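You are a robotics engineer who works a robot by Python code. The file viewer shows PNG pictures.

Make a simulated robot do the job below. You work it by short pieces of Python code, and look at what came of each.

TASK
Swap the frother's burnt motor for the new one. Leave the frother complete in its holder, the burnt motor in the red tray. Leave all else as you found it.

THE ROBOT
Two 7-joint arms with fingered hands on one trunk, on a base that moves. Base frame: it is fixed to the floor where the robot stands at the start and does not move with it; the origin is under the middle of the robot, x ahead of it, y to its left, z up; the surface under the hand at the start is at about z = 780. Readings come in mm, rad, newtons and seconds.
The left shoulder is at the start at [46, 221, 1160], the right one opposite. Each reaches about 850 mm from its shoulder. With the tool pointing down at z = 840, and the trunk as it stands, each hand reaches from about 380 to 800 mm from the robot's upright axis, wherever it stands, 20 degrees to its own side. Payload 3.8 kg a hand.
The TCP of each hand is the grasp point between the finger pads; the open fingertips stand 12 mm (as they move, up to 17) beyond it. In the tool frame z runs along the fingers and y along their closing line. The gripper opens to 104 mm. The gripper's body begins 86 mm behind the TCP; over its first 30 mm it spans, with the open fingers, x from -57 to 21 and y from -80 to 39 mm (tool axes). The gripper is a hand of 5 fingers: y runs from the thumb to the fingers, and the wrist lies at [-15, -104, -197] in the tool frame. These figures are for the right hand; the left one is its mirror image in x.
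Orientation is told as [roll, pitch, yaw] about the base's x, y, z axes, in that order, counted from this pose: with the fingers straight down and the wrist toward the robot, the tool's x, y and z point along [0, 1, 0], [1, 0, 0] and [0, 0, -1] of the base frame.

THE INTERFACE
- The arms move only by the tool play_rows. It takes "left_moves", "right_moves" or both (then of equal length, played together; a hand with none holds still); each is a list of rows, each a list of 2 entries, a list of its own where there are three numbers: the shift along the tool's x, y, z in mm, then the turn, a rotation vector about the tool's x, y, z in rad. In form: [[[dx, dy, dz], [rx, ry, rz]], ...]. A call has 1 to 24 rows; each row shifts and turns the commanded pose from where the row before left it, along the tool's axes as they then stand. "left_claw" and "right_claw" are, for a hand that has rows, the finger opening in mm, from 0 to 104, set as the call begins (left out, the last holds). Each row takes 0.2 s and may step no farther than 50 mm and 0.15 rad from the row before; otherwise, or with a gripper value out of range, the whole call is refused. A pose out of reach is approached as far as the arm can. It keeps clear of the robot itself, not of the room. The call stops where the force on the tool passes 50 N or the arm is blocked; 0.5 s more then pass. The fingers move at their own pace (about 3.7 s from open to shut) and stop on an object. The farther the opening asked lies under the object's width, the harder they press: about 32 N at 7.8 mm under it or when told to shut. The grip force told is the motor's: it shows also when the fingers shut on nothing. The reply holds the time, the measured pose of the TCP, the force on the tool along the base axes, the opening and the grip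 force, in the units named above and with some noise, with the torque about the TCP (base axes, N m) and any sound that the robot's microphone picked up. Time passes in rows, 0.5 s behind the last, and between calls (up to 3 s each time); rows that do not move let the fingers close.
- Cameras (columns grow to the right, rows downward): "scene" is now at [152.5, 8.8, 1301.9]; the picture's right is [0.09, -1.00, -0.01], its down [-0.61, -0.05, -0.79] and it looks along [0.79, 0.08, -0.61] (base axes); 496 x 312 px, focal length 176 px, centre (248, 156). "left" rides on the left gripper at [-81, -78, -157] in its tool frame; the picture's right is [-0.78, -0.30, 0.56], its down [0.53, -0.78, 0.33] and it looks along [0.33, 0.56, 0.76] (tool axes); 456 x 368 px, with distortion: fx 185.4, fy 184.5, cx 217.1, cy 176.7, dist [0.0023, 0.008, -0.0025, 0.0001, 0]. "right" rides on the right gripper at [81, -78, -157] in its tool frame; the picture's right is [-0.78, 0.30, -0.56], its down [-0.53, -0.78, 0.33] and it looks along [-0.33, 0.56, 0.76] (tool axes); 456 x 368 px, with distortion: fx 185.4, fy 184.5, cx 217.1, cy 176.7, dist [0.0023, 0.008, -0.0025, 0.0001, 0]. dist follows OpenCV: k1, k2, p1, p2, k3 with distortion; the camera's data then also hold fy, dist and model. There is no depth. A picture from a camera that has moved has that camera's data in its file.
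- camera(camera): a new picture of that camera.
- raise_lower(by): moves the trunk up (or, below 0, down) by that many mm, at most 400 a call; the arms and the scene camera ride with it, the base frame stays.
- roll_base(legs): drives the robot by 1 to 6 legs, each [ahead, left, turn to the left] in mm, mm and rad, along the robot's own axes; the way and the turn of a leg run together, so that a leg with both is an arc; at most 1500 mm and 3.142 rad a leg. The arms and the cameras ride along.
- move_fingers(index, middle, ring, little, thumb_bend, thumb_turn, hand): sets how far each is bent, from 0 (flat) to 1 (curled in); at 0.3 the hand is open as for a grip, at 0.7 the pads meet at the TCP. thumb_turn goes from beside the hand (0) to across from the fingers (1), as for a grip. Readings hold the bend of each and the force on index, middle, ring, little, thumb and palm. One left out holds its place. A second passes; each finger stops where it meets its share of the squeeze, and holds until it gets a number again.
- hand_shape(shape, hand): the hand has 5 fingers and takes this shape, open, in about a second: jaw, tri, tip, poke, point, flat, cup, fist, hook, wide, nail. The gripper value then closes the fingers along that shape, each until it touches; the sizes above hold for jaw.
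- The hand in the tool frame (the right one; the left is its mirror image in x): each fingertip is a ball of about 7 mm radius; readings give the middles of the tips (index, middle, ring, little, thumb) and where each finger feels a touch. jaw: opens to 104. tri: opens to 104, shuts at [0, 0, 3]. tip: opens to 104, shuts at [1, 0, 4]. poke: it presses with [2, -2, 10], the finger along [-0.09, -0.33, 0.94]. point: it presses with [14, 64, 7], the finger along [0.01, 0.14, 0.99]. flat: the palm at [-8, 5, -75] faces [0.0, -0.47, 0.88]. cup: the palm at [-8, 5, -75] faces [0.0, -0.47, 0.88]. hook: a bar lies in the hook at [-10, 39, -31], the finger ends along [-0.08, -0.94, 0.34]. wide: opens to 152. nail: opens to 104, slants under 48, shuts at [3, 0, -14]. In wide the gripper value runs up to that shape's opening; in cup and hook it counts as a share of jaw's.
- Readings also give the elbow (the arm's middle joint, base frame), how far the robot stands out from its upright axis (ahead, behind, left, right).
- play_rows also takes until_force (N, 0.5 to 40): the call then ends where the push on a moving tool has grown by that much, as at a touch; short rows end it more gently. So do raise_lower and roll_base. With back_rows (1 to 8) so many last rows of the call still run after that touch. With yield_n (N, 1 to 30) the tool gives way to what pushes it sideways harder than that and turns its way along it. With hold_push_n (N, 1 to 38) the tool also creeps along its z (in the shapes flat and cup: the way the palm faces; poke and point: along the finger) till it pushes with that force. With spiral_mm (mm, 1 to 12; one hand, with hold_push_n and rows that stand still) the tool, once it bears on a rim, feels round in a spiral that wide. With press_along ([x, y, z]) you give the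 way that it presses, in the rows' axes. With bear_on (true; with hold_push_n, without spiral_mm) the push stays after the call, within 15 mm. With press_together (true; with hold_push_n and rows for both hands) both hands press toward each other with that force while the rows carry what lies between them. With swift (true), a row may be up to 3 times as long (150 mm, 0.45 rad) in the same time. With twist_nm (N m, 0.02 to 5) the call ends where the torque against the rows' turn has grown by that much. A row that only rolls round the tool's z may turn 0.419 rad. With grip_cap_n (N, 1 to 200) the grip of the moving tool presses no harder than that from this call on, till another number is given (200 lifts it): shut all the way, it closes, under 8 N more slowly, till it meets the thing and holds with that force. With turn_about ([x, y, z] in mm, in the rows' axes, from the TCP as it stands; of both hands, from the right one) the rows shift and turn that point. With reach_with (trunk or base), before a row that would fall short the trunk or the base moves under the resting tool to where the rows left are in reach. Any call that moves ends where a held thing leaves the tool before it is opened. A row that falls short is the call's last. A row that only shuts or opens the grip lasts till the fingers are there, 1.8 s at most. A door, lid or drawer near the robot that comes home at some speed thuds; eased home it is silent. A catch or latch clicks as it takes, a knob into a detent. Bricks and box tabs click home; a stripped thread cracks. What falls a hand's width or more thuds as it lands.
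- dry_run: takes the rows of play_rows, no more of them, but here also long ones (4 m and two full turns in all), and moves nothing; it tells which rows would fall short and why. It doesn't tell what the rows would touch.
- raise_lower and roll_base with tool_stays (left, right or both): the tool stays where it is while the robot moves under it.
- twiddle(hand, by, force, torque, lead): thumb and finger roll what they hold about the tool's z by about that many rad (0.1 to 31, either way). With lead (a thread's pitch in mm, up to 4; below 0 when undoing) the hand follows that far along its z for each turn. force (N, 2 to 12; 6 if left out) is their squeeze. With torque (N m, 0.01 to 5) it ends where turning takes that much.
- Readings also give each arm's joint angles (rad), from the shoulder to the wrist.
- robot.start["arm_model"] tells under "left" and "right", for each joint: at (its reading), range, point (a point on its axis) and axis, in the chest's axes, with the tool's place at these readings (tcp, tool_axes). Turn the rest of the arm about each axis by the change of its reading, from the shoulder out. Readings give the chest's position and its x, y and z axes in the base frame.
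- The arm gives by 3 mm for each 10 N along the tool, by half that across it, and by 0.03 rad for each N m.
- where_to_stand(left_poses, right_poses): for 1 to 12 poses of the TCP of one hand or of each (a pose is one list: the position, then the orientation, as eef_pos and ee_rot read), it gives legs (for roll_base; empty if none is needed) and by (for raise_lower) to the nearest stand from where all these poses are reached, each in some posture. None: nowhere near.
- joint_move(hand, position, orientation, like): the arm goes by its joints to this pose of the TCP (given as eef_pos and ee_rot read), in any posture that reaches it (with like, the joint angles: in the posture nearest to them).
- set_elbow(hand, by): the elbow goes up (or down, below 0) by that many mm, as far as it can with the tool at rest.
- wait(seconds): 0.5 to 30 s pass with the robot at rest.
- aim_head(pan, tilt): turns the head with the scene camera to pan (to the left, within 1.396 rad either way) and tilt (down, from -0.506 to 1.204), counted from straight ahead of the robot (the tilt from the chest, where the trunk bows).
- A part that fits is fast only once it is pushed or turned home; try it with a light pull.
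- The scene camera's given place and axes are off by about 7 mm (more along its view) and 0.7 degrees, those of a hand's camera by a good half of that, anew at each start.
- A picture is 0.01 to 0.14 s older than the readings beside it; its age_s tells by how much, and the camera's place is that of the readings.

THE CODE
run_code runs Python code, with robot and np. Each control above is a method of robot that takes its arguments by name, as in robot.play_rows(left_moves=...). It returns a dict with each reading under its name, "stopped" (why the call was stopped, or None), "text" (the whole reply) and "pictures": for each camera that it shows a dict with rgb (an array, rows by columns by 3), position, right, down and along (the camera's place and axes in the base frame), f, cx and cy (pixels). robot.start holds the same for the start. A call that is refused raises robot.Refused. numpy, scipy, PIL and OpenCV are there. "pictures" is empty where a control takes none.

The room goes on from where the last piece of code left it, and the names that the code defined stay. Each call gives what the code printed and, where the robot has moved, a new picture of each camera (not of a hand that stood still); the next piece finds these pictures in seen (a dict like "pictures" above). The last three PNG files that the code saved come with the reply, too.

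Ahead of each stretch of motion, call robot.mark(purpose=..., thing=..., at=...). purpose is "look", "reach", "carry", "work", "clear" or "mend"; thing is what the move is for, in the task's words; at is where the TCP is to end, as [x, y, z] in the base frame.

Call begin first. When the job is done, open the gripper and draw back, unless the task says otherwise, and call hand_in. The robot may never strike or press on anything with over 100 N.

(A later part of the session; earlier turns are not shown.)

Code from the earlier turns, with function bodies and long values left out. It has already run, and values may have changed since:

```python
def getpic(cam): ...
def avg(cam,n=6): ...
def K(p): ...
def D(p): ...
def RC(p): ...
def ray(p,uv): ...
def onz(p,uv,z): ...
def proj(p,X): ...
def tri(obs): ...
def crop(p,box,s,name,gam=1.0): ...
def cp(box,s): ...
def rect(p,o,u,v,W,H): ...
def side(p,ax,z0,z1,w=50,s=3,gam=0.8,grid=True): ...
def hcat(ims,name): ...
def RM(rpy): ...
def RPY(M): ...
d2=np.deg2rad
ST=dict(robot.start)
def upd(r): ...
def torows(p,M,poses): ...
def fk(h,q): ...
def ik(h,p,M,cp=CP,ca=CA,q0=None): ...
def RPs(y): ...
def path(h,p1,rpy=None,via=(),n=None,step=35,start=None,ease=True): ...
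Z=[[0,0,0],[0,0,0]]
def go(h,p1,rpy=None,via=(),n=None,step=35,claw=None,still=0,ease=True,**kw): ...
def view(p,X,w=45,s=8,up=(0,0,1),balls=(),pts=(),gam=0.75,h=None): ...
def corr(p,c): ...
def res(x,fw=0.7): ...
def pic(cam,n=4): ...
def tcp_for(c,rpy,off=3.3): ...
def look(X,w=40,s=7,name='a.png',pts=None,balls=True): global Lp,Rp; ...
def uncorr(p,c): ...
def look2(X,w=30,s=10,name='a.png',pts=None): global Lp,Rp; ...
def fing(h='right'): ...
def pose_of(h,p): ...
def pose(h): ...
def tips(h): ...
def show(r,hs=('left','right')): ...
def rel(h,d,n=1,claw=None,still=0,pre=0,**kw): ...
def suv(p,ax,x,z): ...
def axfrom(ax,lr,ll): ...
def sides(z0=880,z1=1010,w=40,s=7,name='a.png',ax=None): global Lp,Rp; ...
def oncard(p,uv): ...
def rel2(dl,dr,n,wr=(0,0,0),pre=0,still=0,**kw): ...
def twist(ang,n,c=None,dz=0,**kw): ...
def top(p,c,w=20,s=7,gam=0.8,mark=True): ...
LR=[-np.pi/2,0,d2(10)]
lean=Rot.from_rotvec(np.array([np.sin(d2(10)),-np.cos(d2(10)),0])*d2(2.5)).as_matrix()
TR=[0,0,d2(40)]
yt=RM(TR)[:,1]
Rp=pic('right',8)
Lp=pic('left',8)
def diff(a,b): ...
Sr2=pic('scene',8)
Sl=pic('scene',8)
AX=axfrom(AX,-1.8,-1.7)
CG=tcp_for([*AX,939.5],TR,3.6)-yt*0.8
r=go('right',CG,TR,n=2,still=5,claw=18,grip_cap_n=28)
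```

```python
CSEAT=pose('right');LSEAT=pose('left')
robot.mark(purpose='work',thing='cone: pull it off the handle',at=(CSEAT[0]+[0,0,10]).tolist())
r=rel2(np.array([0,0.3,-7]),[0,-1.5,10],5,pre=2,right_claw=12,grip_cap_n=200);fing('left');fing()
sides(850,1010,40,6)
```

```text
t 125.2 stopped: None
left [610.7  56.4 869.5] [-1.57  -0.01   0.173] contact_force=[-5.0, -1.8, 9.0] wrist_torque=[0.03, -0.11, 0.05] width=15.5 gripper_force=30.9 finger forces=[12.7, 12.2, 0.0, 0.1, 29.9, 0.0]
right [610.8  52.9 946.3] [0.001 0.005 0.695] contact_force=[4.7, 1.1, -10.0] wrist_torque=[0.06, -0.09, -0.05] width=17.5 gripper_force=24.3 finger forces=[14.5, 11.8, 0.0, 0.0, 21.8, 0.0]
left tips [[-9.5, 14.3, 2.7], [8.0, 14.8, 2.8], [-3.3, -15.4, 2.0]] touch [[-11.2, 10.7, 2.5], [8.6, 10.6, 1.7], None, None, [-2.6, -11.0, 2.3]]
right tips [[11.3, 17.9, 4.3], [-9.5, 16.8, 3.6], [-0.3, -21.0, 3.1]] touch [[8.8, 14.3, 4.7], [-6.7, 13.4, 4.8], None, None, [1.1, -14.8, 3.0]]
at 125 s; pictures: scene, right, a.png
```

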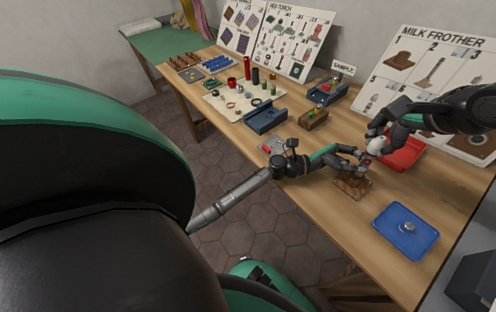

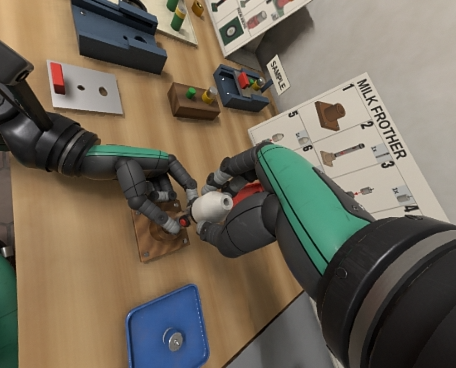

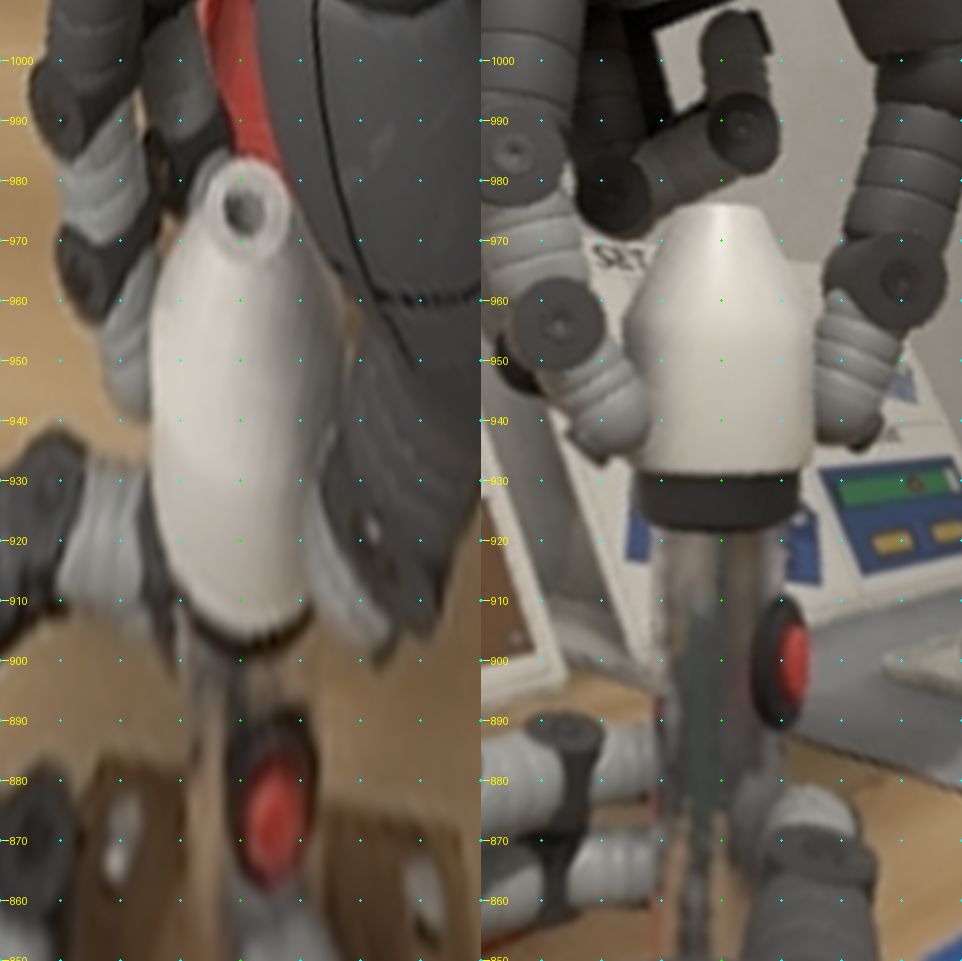

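```python
robot.mark(purpose='work',thing='cone: pull it off the handle',at=(CSEAT[0]+[0,0,16]).tolist())
r=rel2(np.array([-2,0.2,-7]),[1.2,0,6],4,pre=1,right_claw=5);fing('left');fing()
sides(850,1010,40,6)
```

```text
t 126.6 stopped: None
left [610.   54.6 868.1] [-1.579 -0.014  0.173] contact_force=[-2.4, -2.0, 17.5] wrist_torque=[0.0, -0.21, 0.07] width=16.0 gripper_force=32.2 finger forces=[12.1, 13.0, 0.0, 0.0, 28.3, 0.0]
right [609.3  52.2 947.2] [0.003 0.012 0.695] contact_force=[2.5, 0.7, -18.4] wrist_torque=[0.05, -0.04, -0.07] width=16.3 gripper_force=32.2 finger forces=[15.9, 12.5, 0.0, 0.0, 26.5, 0.0]
left tips [[-9.2, 16.9, 3.0], [10.1, 15.6, 2.6], [-4.6, -15.1, 2.4]] touch [[-9.1, 11.1, 3.5], [10.2, 11.1, 3.1], None, None, [-4.5, -11.3, 0.5]]
right tips [[11.9, 17.9, 5.2], [-10.9, 17.4, 3.7], [-0.7, -18.6, 2.5]] touch [[9.6, 15.3, 5.3], [-8.1, 13.2, 4.9], None, None, [0.2, -13.7, 1.9]]
at 127 s; pictures: scene, a.png
```

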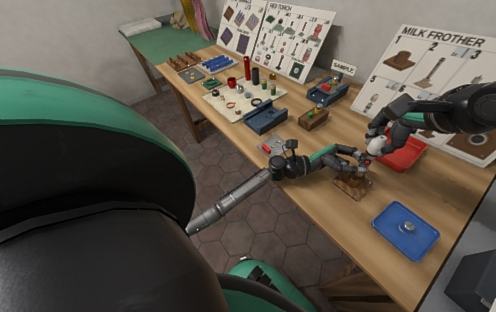

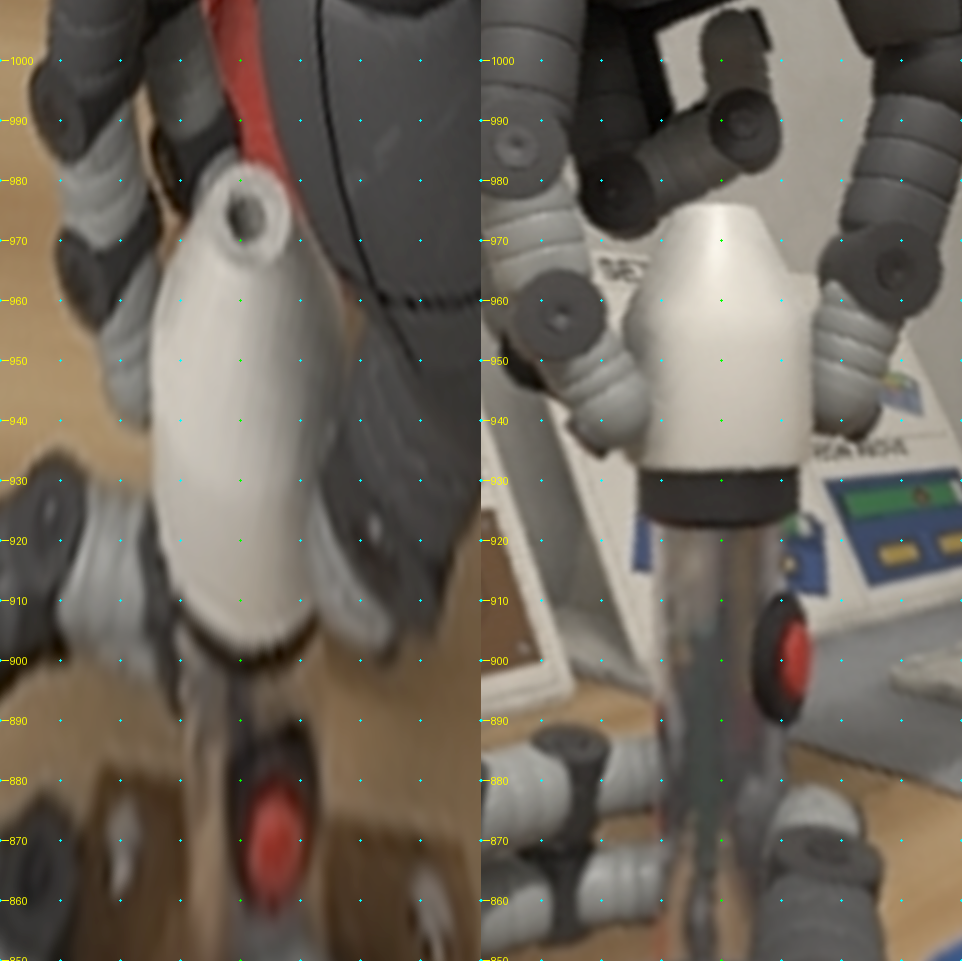

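```python
robot.mark(purpose='work',thing='cone: pull it off the handle',at=(CSEAT[0]+[0,0,21]).tolist())
r=rel2(np.array([-1,0.2,-6]),[0.5,0,5],3);fing('left');fing()
sides(850,1010,40,6)
```

```text
t 127.7 stopped: None
left [608.4  51.3 860.5] [-1.573 -0.013  0.171] contact_force=[2.8, -9.5, 14.8] wrist_torque=[0.1, -0.12, 0.05] width=15.8 gripper_force=32.4 finger forces=[12.1, 13.5, 0.0, 0.0, 25.5, 0.0]
right [610.7  52.7 956.3] [0.002 0.007 0.695] contact_force=[-0.1, 2.1, -19.2] wrist_torque=[-0.02, -0.02, -0.01] width=16.3 gripper_force=32.6 finger forces=[18.6, 13.8, 0.0, 0.0, 26.3, 0.1]
left tips [[-9.9, 15.1, 3.0], [6.3, 15.0, 3.4], [-5.9, -12.1, 0.8]] touch [[-10.4, 10.4, 0.4], [5.9, 10.9, 1.7], None, None, [-5.5, -8.0, -0.9]]
right tips [[13.3, 19.5, 4.8], [-10.9, 15.4, 4.2], [-1.6, -17.6, 2.4]] touch [[11.2, 16.3, 5.0], [-8.7, 13.6, 4.4], None, None, [-0.2, -13.2, 2.3]]
at 128 s; pictures: scene, right, left, a.png
```

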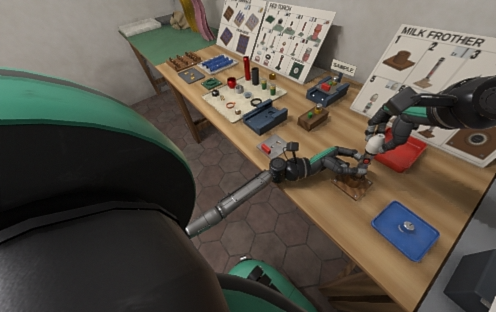

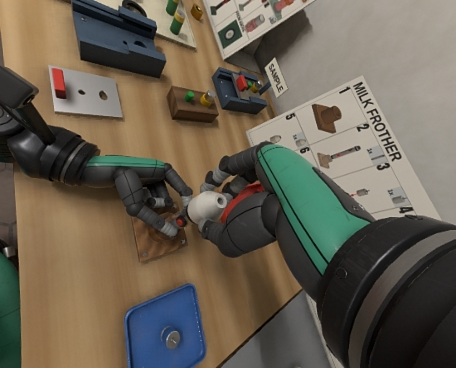

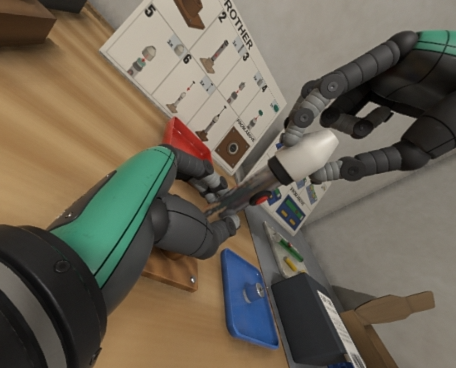

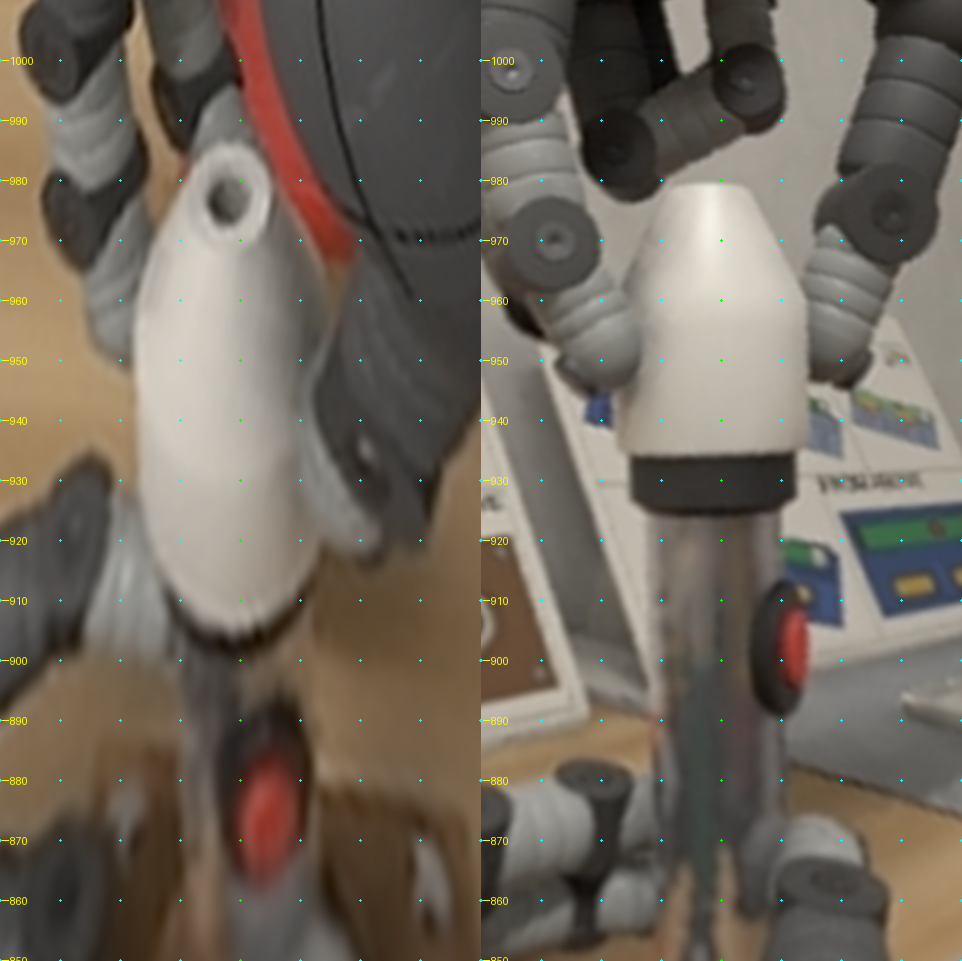

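```python
robot.mark(purpose='mend',thing="frother: ease the pull and grip anew",at=[604,53,943])
r=rel2(np.array([2,0,8]),[-1,0,-12],3)
r=upd(robot.play_rows(left_moves=[[[0,0,0.2],[0,0,0]]]*4,right_moves=[Z]*4,left_claw=30,right_claw=50));show(r)
AX=np.array([604.5,53.0]);TR=RPY(lean@RM([0,0,d2(20)]));CG=tcp_for([*AX,941],TR,3.6)
LG=np.array([610.0,57.0,872])
r=upd(robot.play_rows(left_moves=path('left',LG,LR,n=4),right_moves=path('right',CG,TR,n=4)));show(r);print(r['left_eef_pos'])
sides(850,1010,40,6,ax=[610.3,53.3])
hcat([view(p,[610.3,53.3,872],40,7,balls=tips('left'),pts=[[610.3,53.3,z] for z in range(832,1080,10)]) for p in (Rp,Lp)],'b.png');print(tips('left'))
```

```text
t 128.7 stopped: None
left [609.6  51.  861.1] [-1.567 -0.004  0.171] contact_force=[0.1, -10.2, 2.1] wrist_torque=[0.06, -0.03, 0.06] width=15.9 gripper_force=32.9 finger forces=[12.0, 13.9, 0.0, 0.1, 26.9, 0.1]
right [610.8  54.1 954. ] [ 0.001 -0.006  0.698] contact_force=[1.0, 3.9, 0.1] wrist_torque=[-0.05, -0.01, -0.05] width=16.7 gripper_force=32.0 finger forces=[19.4, 16.4, 0.0, 0.0, 29.2, 0.0]
t 131.6 stopped: None
left [610.4  55.4 860.8] [-1.568 -0.004  0.169] contact_force=[0.9, 0.5, 0.0] wrist_torque=[-0.03, -0.03, -0.04] width=32.8 gripper_force=0.0 finger forces=[0.0, 0.1, 0.0, 0.0, 0.0, 0.1]
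right [610.4  52.4 951.5] [0.001 0.002 0.698] contact_force=[0.0, 0.8, 0.0] wrist_torque=[0.01, 0.0, 0.01] width=50.6 gripper_force=0.0 finger forces=[0.0, 0.1, 0.0, 0.0, 0.1, 0.1]
t 132.9 stopped: None
left [609.9  57.8 871.4] [-1.568 -0.002  0.18 ] contact_force=[0.3, 0.2, -0.3] wrist_torque=[-0.01, 0.0, -0.01] width=32.8 gripper_force=0.1 finger forces=[0.1, 0.0, 0.1, 0.1, 0.1, 0.0]
right [604.4  53.9 945.3] [-0.    -0.044  0.347] contact_force=[0.4, -0.2, 1.0] wrist_torque=[-0.02, 0.0, 0.01] width=50.6 gripper_force=0.0 finger forces=[0.1, 0.0, 0.1, 0.0, 0.0, 0.0]
[610.1, 55.8, 869.7]
[[631.862  57.428 879.08 ]
 [633.323  59.067 862.887]
 [592.835 111.923 846.417]
 [590.852 117.898 835.734]
 [587.537  51.421 870.603]]
at 133 s; pictures: scene, right, left, a.png, b.png
```

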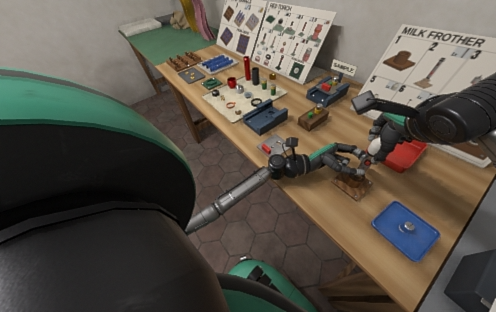

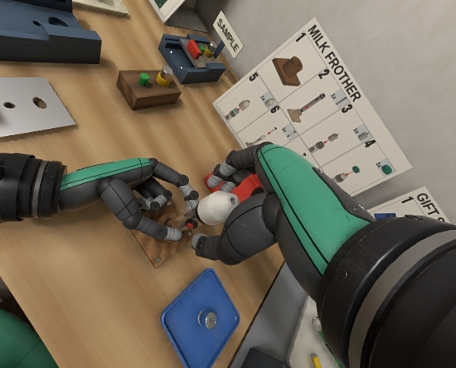

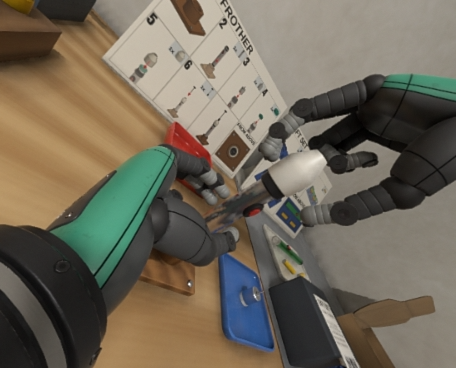

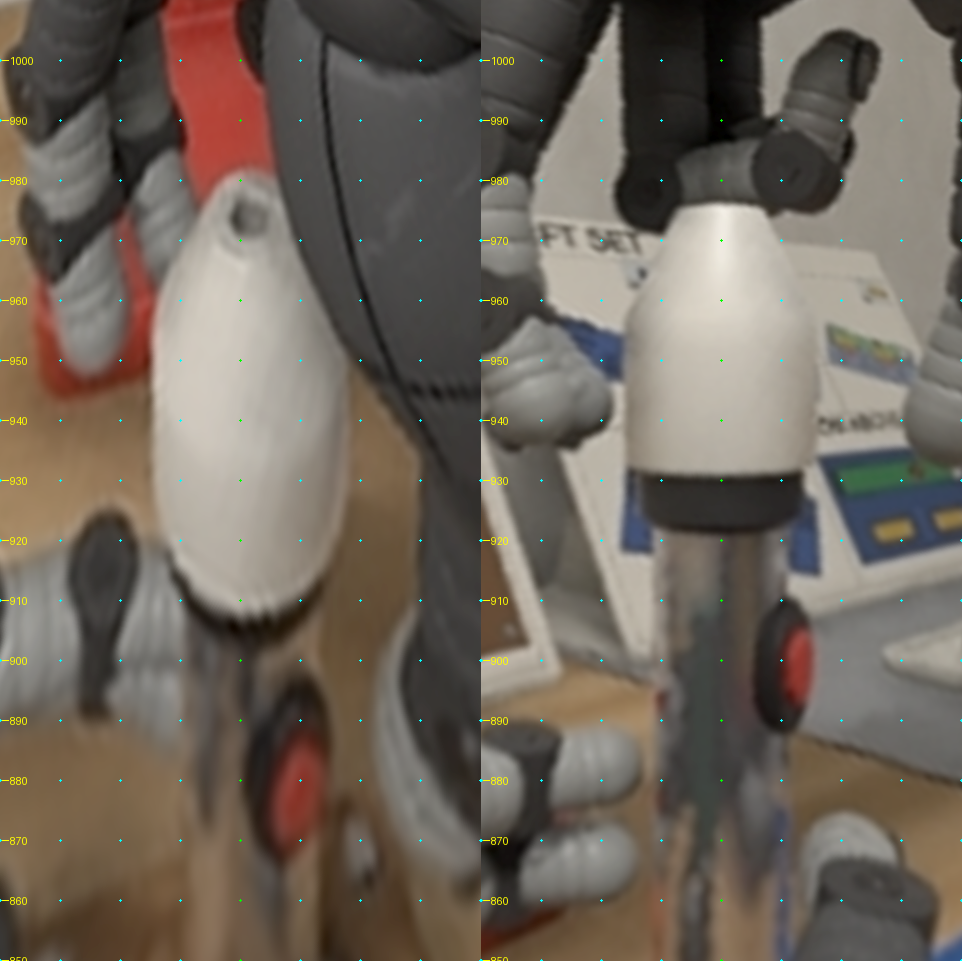

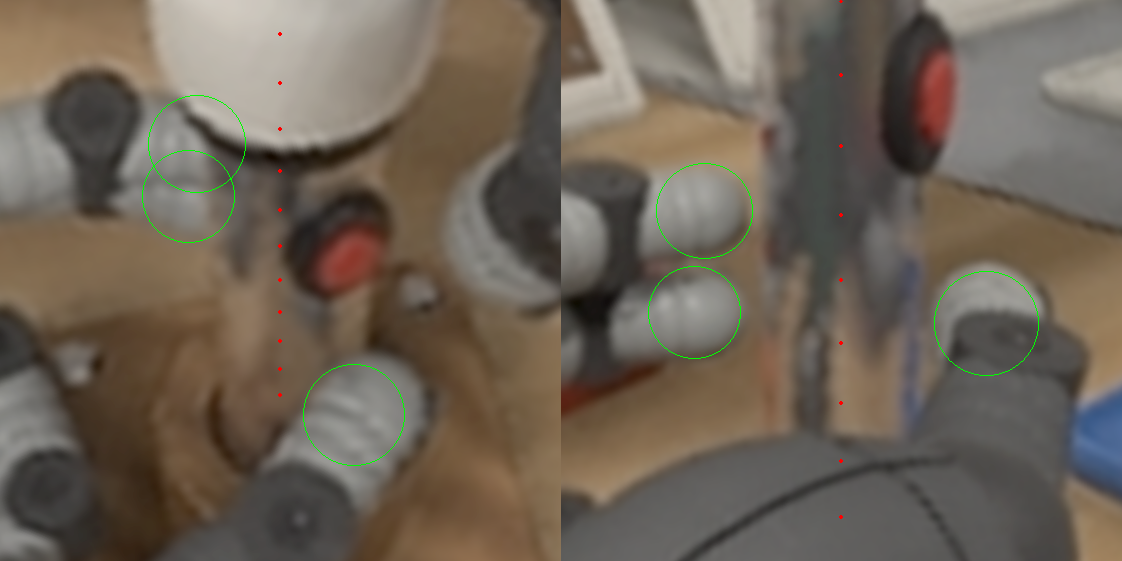

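```python
robot.mark(purpose='reach',thing="frother's handle and cone",at=CG.tolist())
r=upd(robot.play_rows(left_moves=[Z]*5+[[[0.4,-2.3,0.0],[0,0,0]]]*4,left_claw=8));show(r);fing('left')
sides(850,1010,40,6)
vs=look2([*AX,941],40,7.5,'b.png');print(tips('right'))
```

```text
t 135.8 stopped: None
left [606.   59.6 874.1] [-1.572 -0.001  0.194] contact_force=[10.8, 2.3, 5.9] wrist_torque=[0.05, -0.1, 0.15] width=14.0 gripper_force=26.5 finger forces=[15.9, 19.2, 0.0, 0.0, 22.0, 0.0]
right [604.7  54.2 943.7] [-0.002 -0.041  0.348] contact_force=[-0.4, 0.2, 0.0] wrist_torque=[0.01, -0.02, 0.04] width=50.6 gripper_force=0.1 finger forces=[0.1, 0.0, 0.0, 0.0, 0.0, 0.0]
left tips [[-11.4, 14.9, 4.2], [12.7, 16.6, 3.9], [1.9, -15.2, 2.5]] touch [[-11.2, 11.0, 4.9], [14.2, 12.3, 3.6], None, None, [1.7, -11.7, 3.3]]
[[ 632.768   74.527  940.695]
 [ 637.878   56.595  941.08 ]
 [ 604.162   27.46   997.873]
 [ 606.823   16.848 1005.757]
 [ 571.904   41.794  938.844]]
at 136 s; pictures: scene, left, a.png, b.png
```

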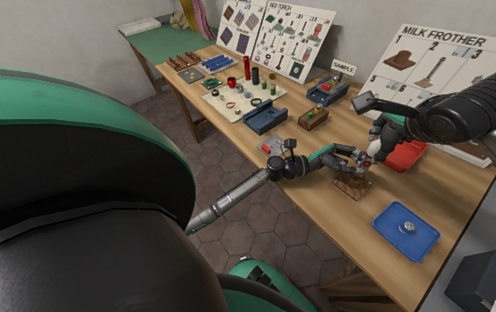

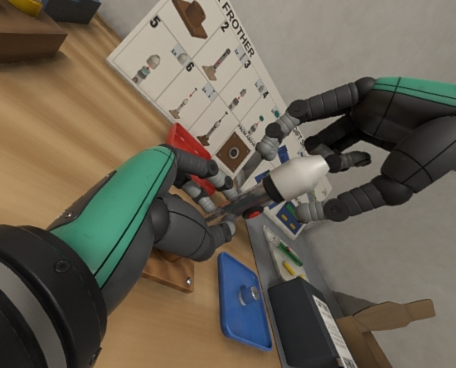

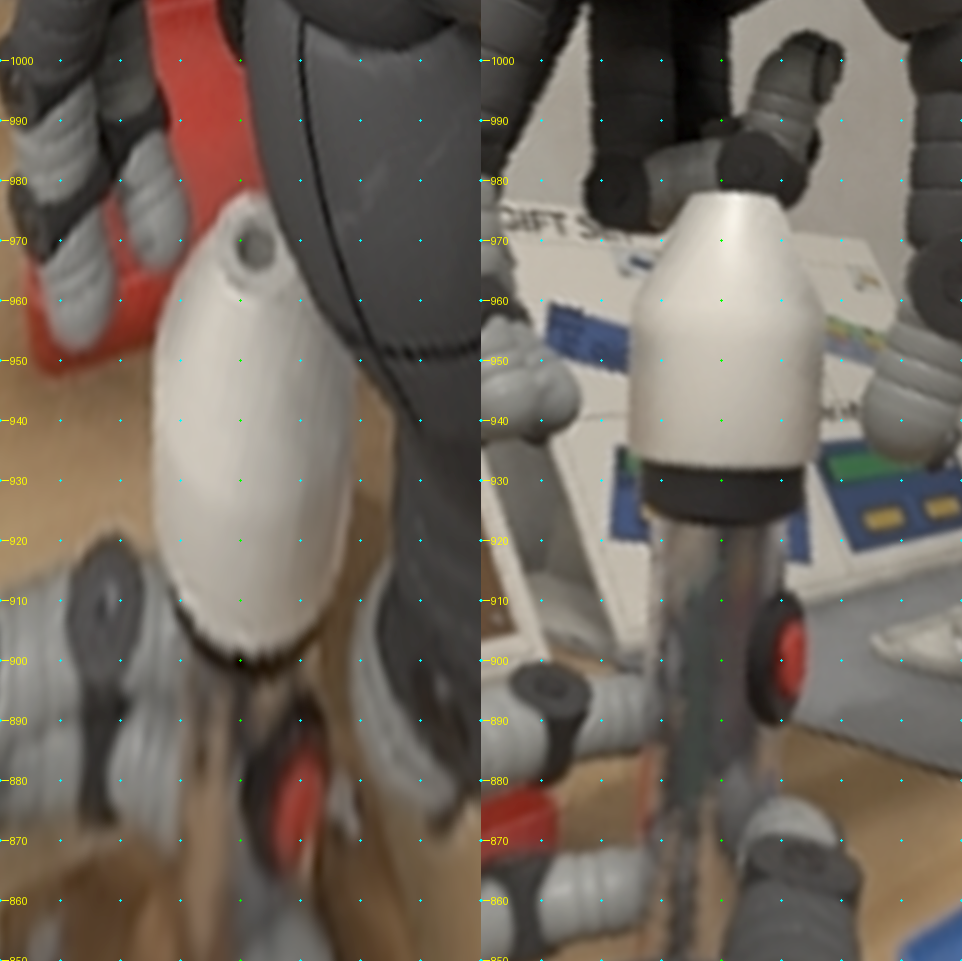

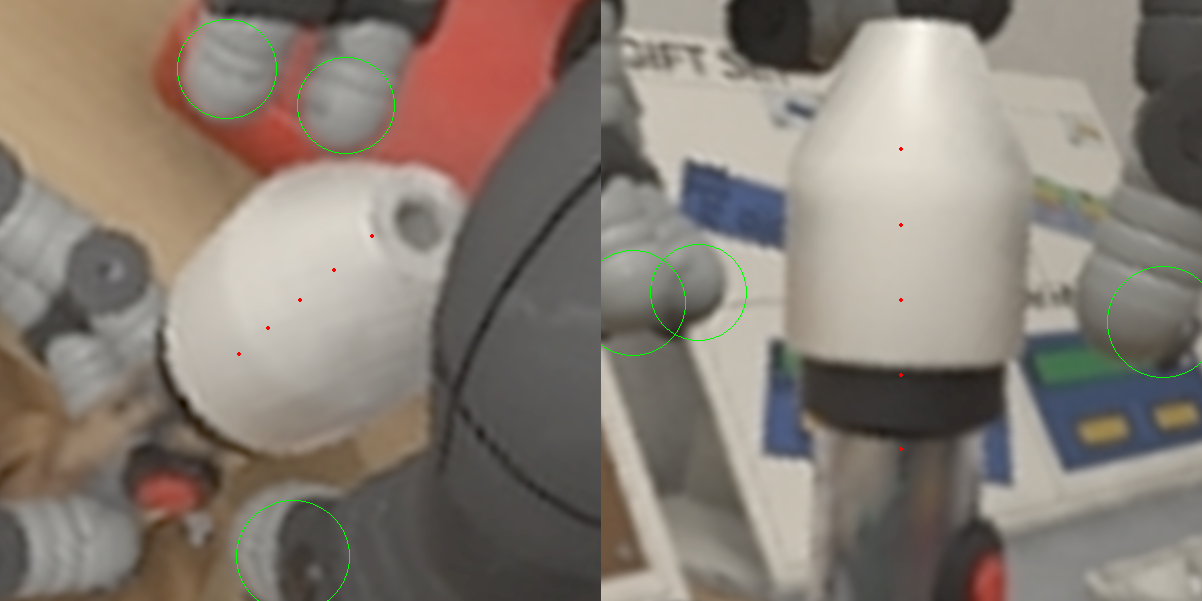

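```python
robot.mark(purpose='work',thing="cone: try turning it",at=(pose('right')[0]+[-2.3,-2.4,0]).tolist())
r=rel('right',[-2.3,-2.4,0],n=1,still=9,claw=5);fing();fing('left')
AX=np.array([603.0,51.8])
def twist2(ang,n,pull=0,**kw):
    p,M=pose('right');Ml=pose('left')[1]
    rr=[[[0,0,-pull/n],[0,0,-ang/n]]]*n
    r=upd(robot.play_rows(right_moves=rr,left_moves=[[[0.05,0,0],[0,0,0]]]*n,**kw));show(r);fing();fing('left');return r
sides(850,1010,40,6,'a.png')
r=twist2(d2(15),3)
sides(850,1010,40,6,'b.png')
r=twist2(d2(15),3)
sides(850,1010,40,6,'c.png')
```

```text
t 138.7 stopped: None
left [604.3  58.7 873.1] [-1.573 -0.002  0.192] contact_force=[10.0, 2.0, 5.6] mean force=[10.25, 2.32, 5.32] wrist_torque=[0.02, -0.1, 0.1] width=14.0 gripper_force=25.6 finger forces=[15.4, 14.4, 0.0, 0.0, 19.0, 0.0]
right [601.6  53.  943.7] [-0.003 -0.042  0.348] contact_force=[0.6, 1.8, 0.0] mean force=[0.03, -0.12, 0.26] wrist_torque=[0.02, -0.05, 0.05] width=21.7 gripper_force=22.0 finger forces=[9.6, 10.2, 0.0, 0.0, 19.4, 0.1]
right tips [[9.2, 17.9, 4.4], [-9.8, 19.3, 4.1], [-0.4, -20.9, 2.1]] touch [[7.6, 14.3, 4.5], [-8.2, 14.8, 4.3], None, None, [-0.8, -15.6, 1.9]]
left tips [[-10.8, 15.9, 4.4], [7.0, 17.5, 3.4], [0.0, -16.2, 1.6]] touch [[-10.1, 11.9, 4.9], [5.8, 12.4, 4.3], None, None, [-0.1, -10.1, 3.5]]
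t 140.5 stopped: None
left [604.5  59.  872.5] [-1.574 -0.009  0.193] contact_force=[8.6, 4.0, 5.4] wrist_torque=[0.02, -0.27, 0.15] width=15.0 gripper_force=28.0 finger forces=[16.3, 15.4, 0.0, 0.0, 20.5, 0.0]
right [601.8  51.8 944.3] [-0.013 -0.041  0.599] contact_force=[2.2, -0.7, -0.4] wrist_torque=[-0.01, -0.04, -0.27] width=21.4 gripper_force=31.7 finger forces=[15.4, 20.2, 0.1, 0.1, 30.2, 0.1]
right tips [[9.2, 17.9, 4.4], [-8.8, 18.4, 4.0], [4.2, -19.3, 1.7]] touch [[7.6, 14.3, 4.5], [-8.2, 14.8, 4.3], None, None, [-0.8, -15.6, 1.9]]
left tips [[-6.5, 16.7, 3.9], [8.0, 15.5, 4.4], [0.0, -16.2, 1.6]] touch [[-10.1, 11.9, 4.9], [5.8, 12.4, 4.3], None, None, [-0.1, -10.1, 3.5]]
t 141.6 stopped: None
left [605.8  58.  871.3] [-1.568 -0.004  0.194] contact_force=[11.7, 1.0, -0.1] wrist_torque=[0.1, -0.12, 0.14] width=14.9 gripper_force=29.6 finger forces=[16.9, 16.7, 0.0, 0.0, 20.3, 0.1]
right [600.5  52.6 943.5] [-0.018 -0.037  0.869] contact_force=[-3.2, 0.8, -0.7] wrist_torque=[0.13, 0.0, -0.01] width=20.7 gripper_force=31.9 finger forces=[11.8, 16.2, 0.0, 0.0, 27.7, 0.0]
right tips [[8.0, 14.5, 3.6], [-7.9, 19.9, 3.9], [-9.2, -19.5, 1.2]] touch [[5.9, 14.8, 3.8], [-7.1, 15.2, 3.9], None, None, [2.7, -15.9, 2.0]]
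left tips [[-6.3, 16.1, 4.4], [8.7, 15.5, 3.8], [-0.7, -14.6, 2.9]] touch [[-6.5, 12.5, 5.6], [9.4, 11.4, 3.8], None, None, [0.4, -10.9, 3.0]]
at 142 s; pictures: scene, right, a.png, b.png, c.png
```

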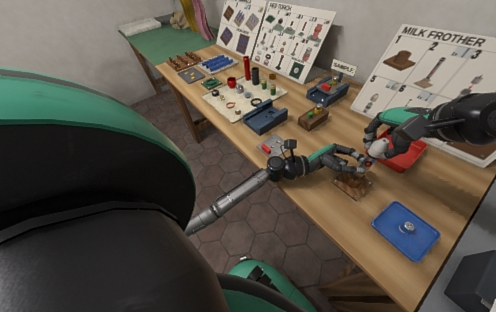

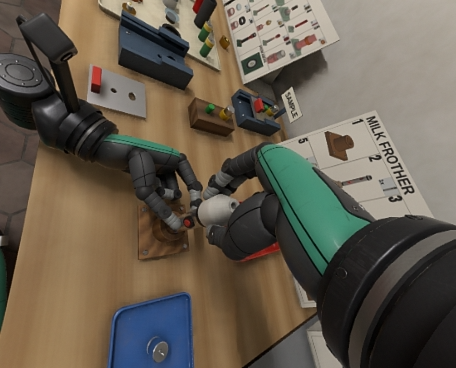

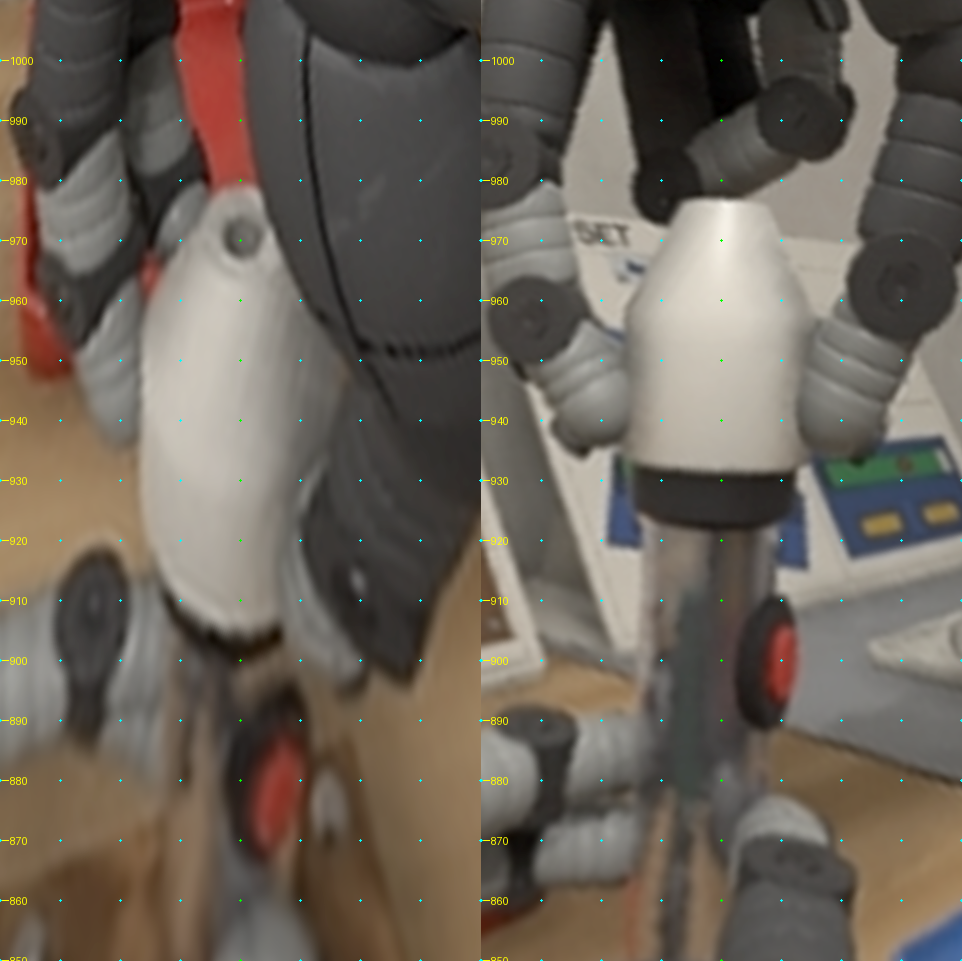

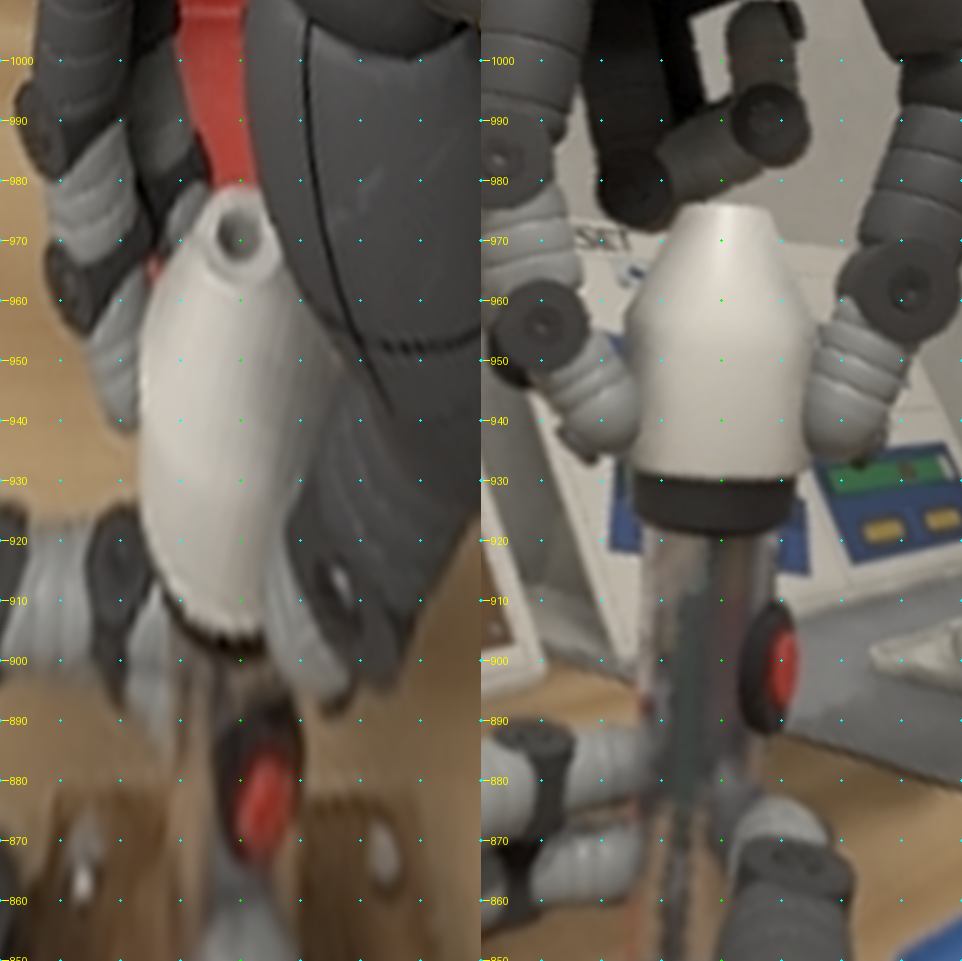

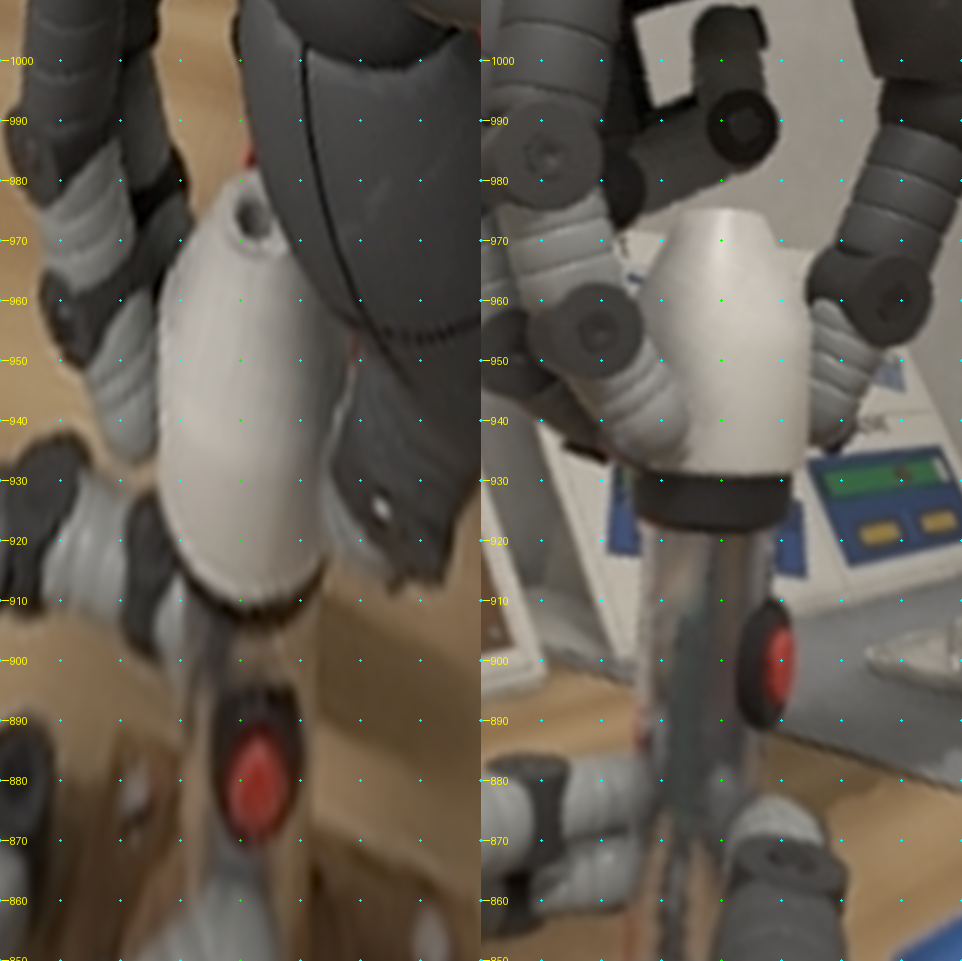

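```python
robot.mark(purpose='work',thing="cone: light pull after the turn",at=(pose('right')[0]+[0,0,5]).tolist())
Lt0=Lp
r=upd(robot.play_rows(right_moves=[Z]*2+[[[0,0,-1.5],[0,0,0]]]*4,grip_cap_n=14,until_force=6));show(r);fing();fing('left')
sides(850,1010,40,6,'a.png')
```

```text
t 143.4 stopped: stopped in row 6 (right hand): the force on the tool changed by as much as was asked; the commanded pose now lies on the row's line, as far along as the tool got
left [606.8  58.6 869.3] [-1.57   0.005  0.195] contact_force=[4.4, 0.6, -1.9] wrist_torque=[-0.01, 0.08, 0.03] width=14.1 gripper_force=27.1 finger forces=[14.0, 14.0, 0.0, 0.0, 24.1, 0.0]
right [601.3  53.2 945. ] [-0.026 -0.035  0.875] contact_force=[1.7, -0.5, -0.3] wrist_torque=[0.0, -0.02, 0.0] width=24.0 gripper_force=14.5 finger forces=[6.0, 6.5, 0.1, 0.0, 10.6, 0.0]
  | stopped in row 6 (right hand): the force on the tool changed by as much as was asked; the commanded pose now lies on the row's line, as far along as the tool got
right tips [[9.3, 18.2, 2.8], [-8.3, 19.8, 4.1], [-1.3, -20.0, 2.7]] touch [[7.6, 14.0, 2.7], [-6.8, 15.2, 3.7], None, None, [-0.7, -14.7, 2.6]]
left tips [[-9.7, 13.8, 3.5], [5.7, 14.7, 3.6], [-2.1, -15.8, 3.0]] touch [[-10.7, 9.5, 5.7], [5.7, 11.6, 4.3], None, None, [-2.1, -11.1, 4.9]]
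at 143 s; pictures: scene, right, a.png
```

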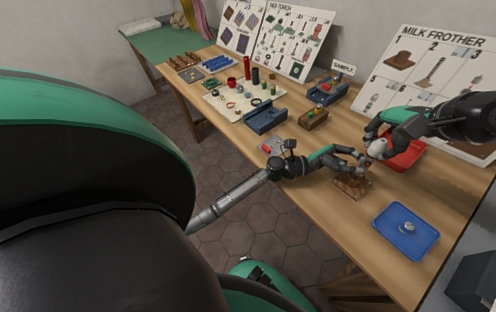

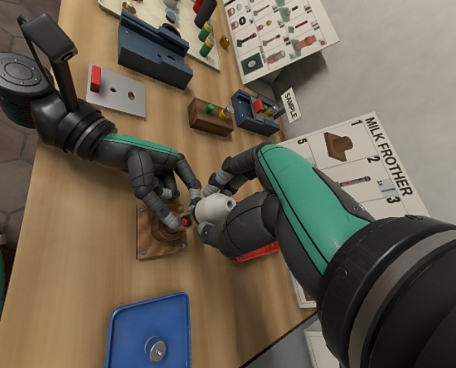

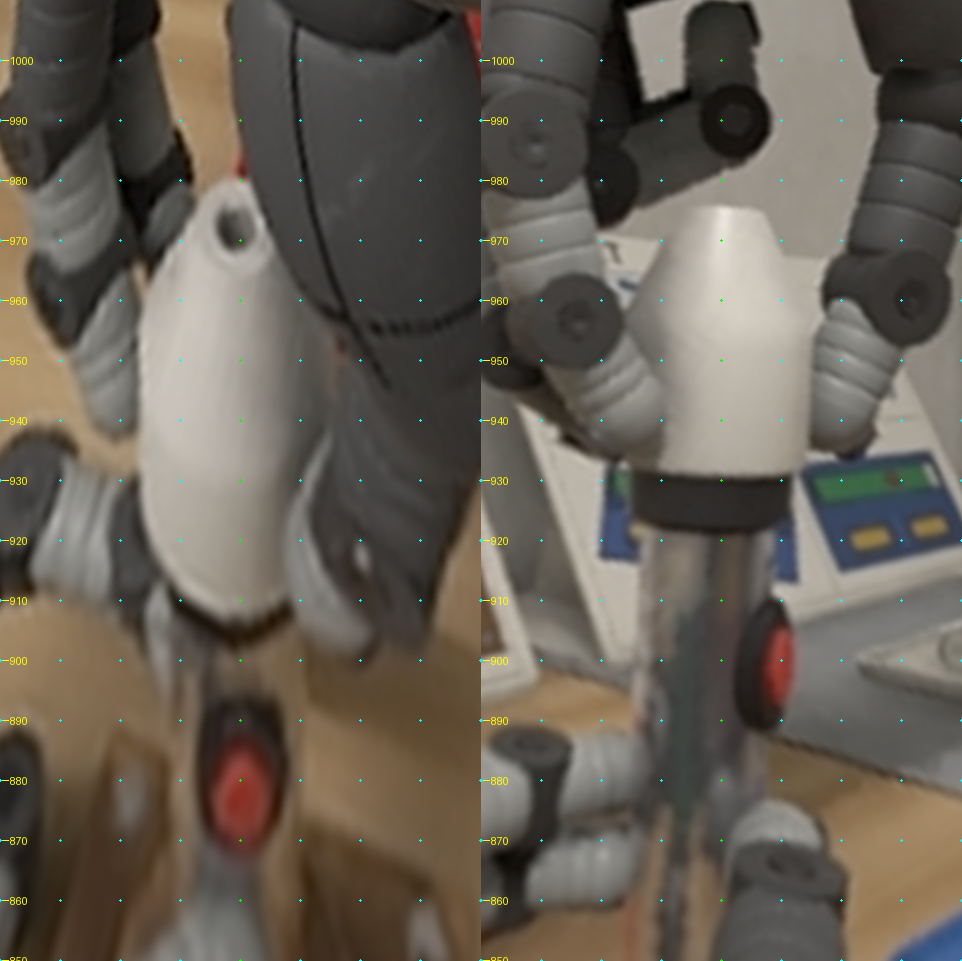

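```python
for a in (60,80,-80,-110):
    print(a,robot.dry_run(right_moves=[[[0,0,0],[0,0,-d2(a)/10]]]*10)['text'].split('\n')[0])
cp=np.array(ST['chest position']);q=np.array(ST['right_joint angles'])
for yaw in (50,80,110,130):
    q,e,pts=ik('right',[603,52,944],RM([0,0,d2(yaw)]),cp,q0=q);print(yaw,q,round(e,1),pts[3].round(),pts[5].round())
q=np.array(ST['right_joint angles'])
for yaw in (20,-10,-30,-60):
    q,e,pts=ik('right',[603,52,944],RM([0,0,d2(yaw)]),cp,q0=q);print(yaw,q,round(e,1),pts[3].round(),pts[5].round())
print([l for l in r['text'].split('\n') if 'allow' in l or 'elbow' in l])
```

```text
60 every row is in reach
80 every row is in reach
-80 every row is in reach
-110 every row is in reach
50 [ 1.326  0.481 -1.217  1.81   1.054 -1.205  0.379] 0.0 [ 415. -331. 1072.] [ 547.  -38. 1141.]
80 [ 1.401  0.465 -1.258  1.614  1.515 -1.138 -0.34 ] 0.0 [ 423. -326. 1090.] [ 600.  -53. 1141.]
110 [ 1.456  0.326 -1.274  1.32   1.829 -1.356 -0.999] 0.0 [ 438. -287. 1101.] [ 653.  -41. 1141.]
130 [ 1.534  0.196 -1.354  1.088  1.978 -1.54  -1.385] 0.0 [ 448. -249. 1120.] [ 682.  -18. 1141.]
20 [ 1.298  0.385 -1.226  1.87   0.717 -1.489  0.973] 0.0 [ 421. -305. 1061.] [ 510.    2. 1141.]
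-10 [ 1.843  0.251 -1.764  1.777  1.034 -1.49   1.764] 0.0 [ 446. -265. 1197.] [ 498.   55. 1141.]
-30 [ 1.942  0.102 -1.861  1.641  1.222 -1.593  2.071] 0.0 [ 445. -222. 1224.] [ 505.   91. 1141.]
-60 [ 1.982 -0.094 -1.944  1.357  1.517 -1.743  2.416] 0.0 [ 438. -166. 1232.] [ 538.  135. 1141.]
['left_elbow: [139.8, 289.8, 873.5]', 'right_elbow: [392.6, -308.6, 1006.9]', "right joints allow a turn about the tool's z of: [1.222, -2.967]"]
at 143 s; pictures: scene
```

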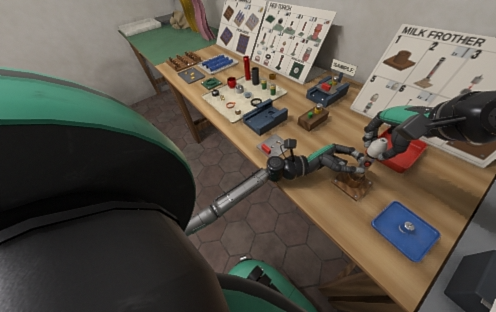

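```python
robot.mark(purpose='work',thing="cone: unscrew it",at=(pose('right')[0]+[0,0,1]).tolist())
r=twist2(d2(110),11,pull=1.0,twist_nm=0.16,grip_cap_n=14)
sides(850,1010,40,6,'a.png')
hcat([side(p,AX,912,945,22,13,gam=0.55) for p in (Lt0,Lp)],'b.png')
```

```text
t 146.4 stopped: None
left [606.6  60.5 870.8] [-1.571  0.002  0.196] contact_force=[3.8, 1.8, 1.3] wrist_torque=[-0.04, 0.04, 0.02] width=15.8 gripper_force=14.5 finger forces=[7.8, 7.3, 0.1, 0.0, 10.6, 0.0]
right [600.9  51.1 946.4] [-0.028  0.035  2.791] contact_force=[2.1, -0.3, -1.6] wrist_torque=[-0.06, -0.05, 0.0] width=24.0 gripper_force=13.5 finger forces=[5.2, 6.1, 0.0, 0.0, 12.2, 0.0]
right tips [[7.8, 16.9, 4.3], [-9.2, 17.8, 4.3], [0.4, -22.0, 3.0]] touch [[7.6, 14.0, 2.7], [-6.8, 15.2, 3.7], None, None, [-0.7, -14.7, 2.6]]
left tips [[-9.3, 14.5, 4.2], [8.9, 15.1, 2.6], [0.2, -16.5, 3.3]] touch [[-10.7, 9.5, 5.7], [5.7, 11.6, 4.3], None, None, [-2.1, -11.1, 4.9]]
at 146 s; pictures: scene, right, a.png, b.png
```

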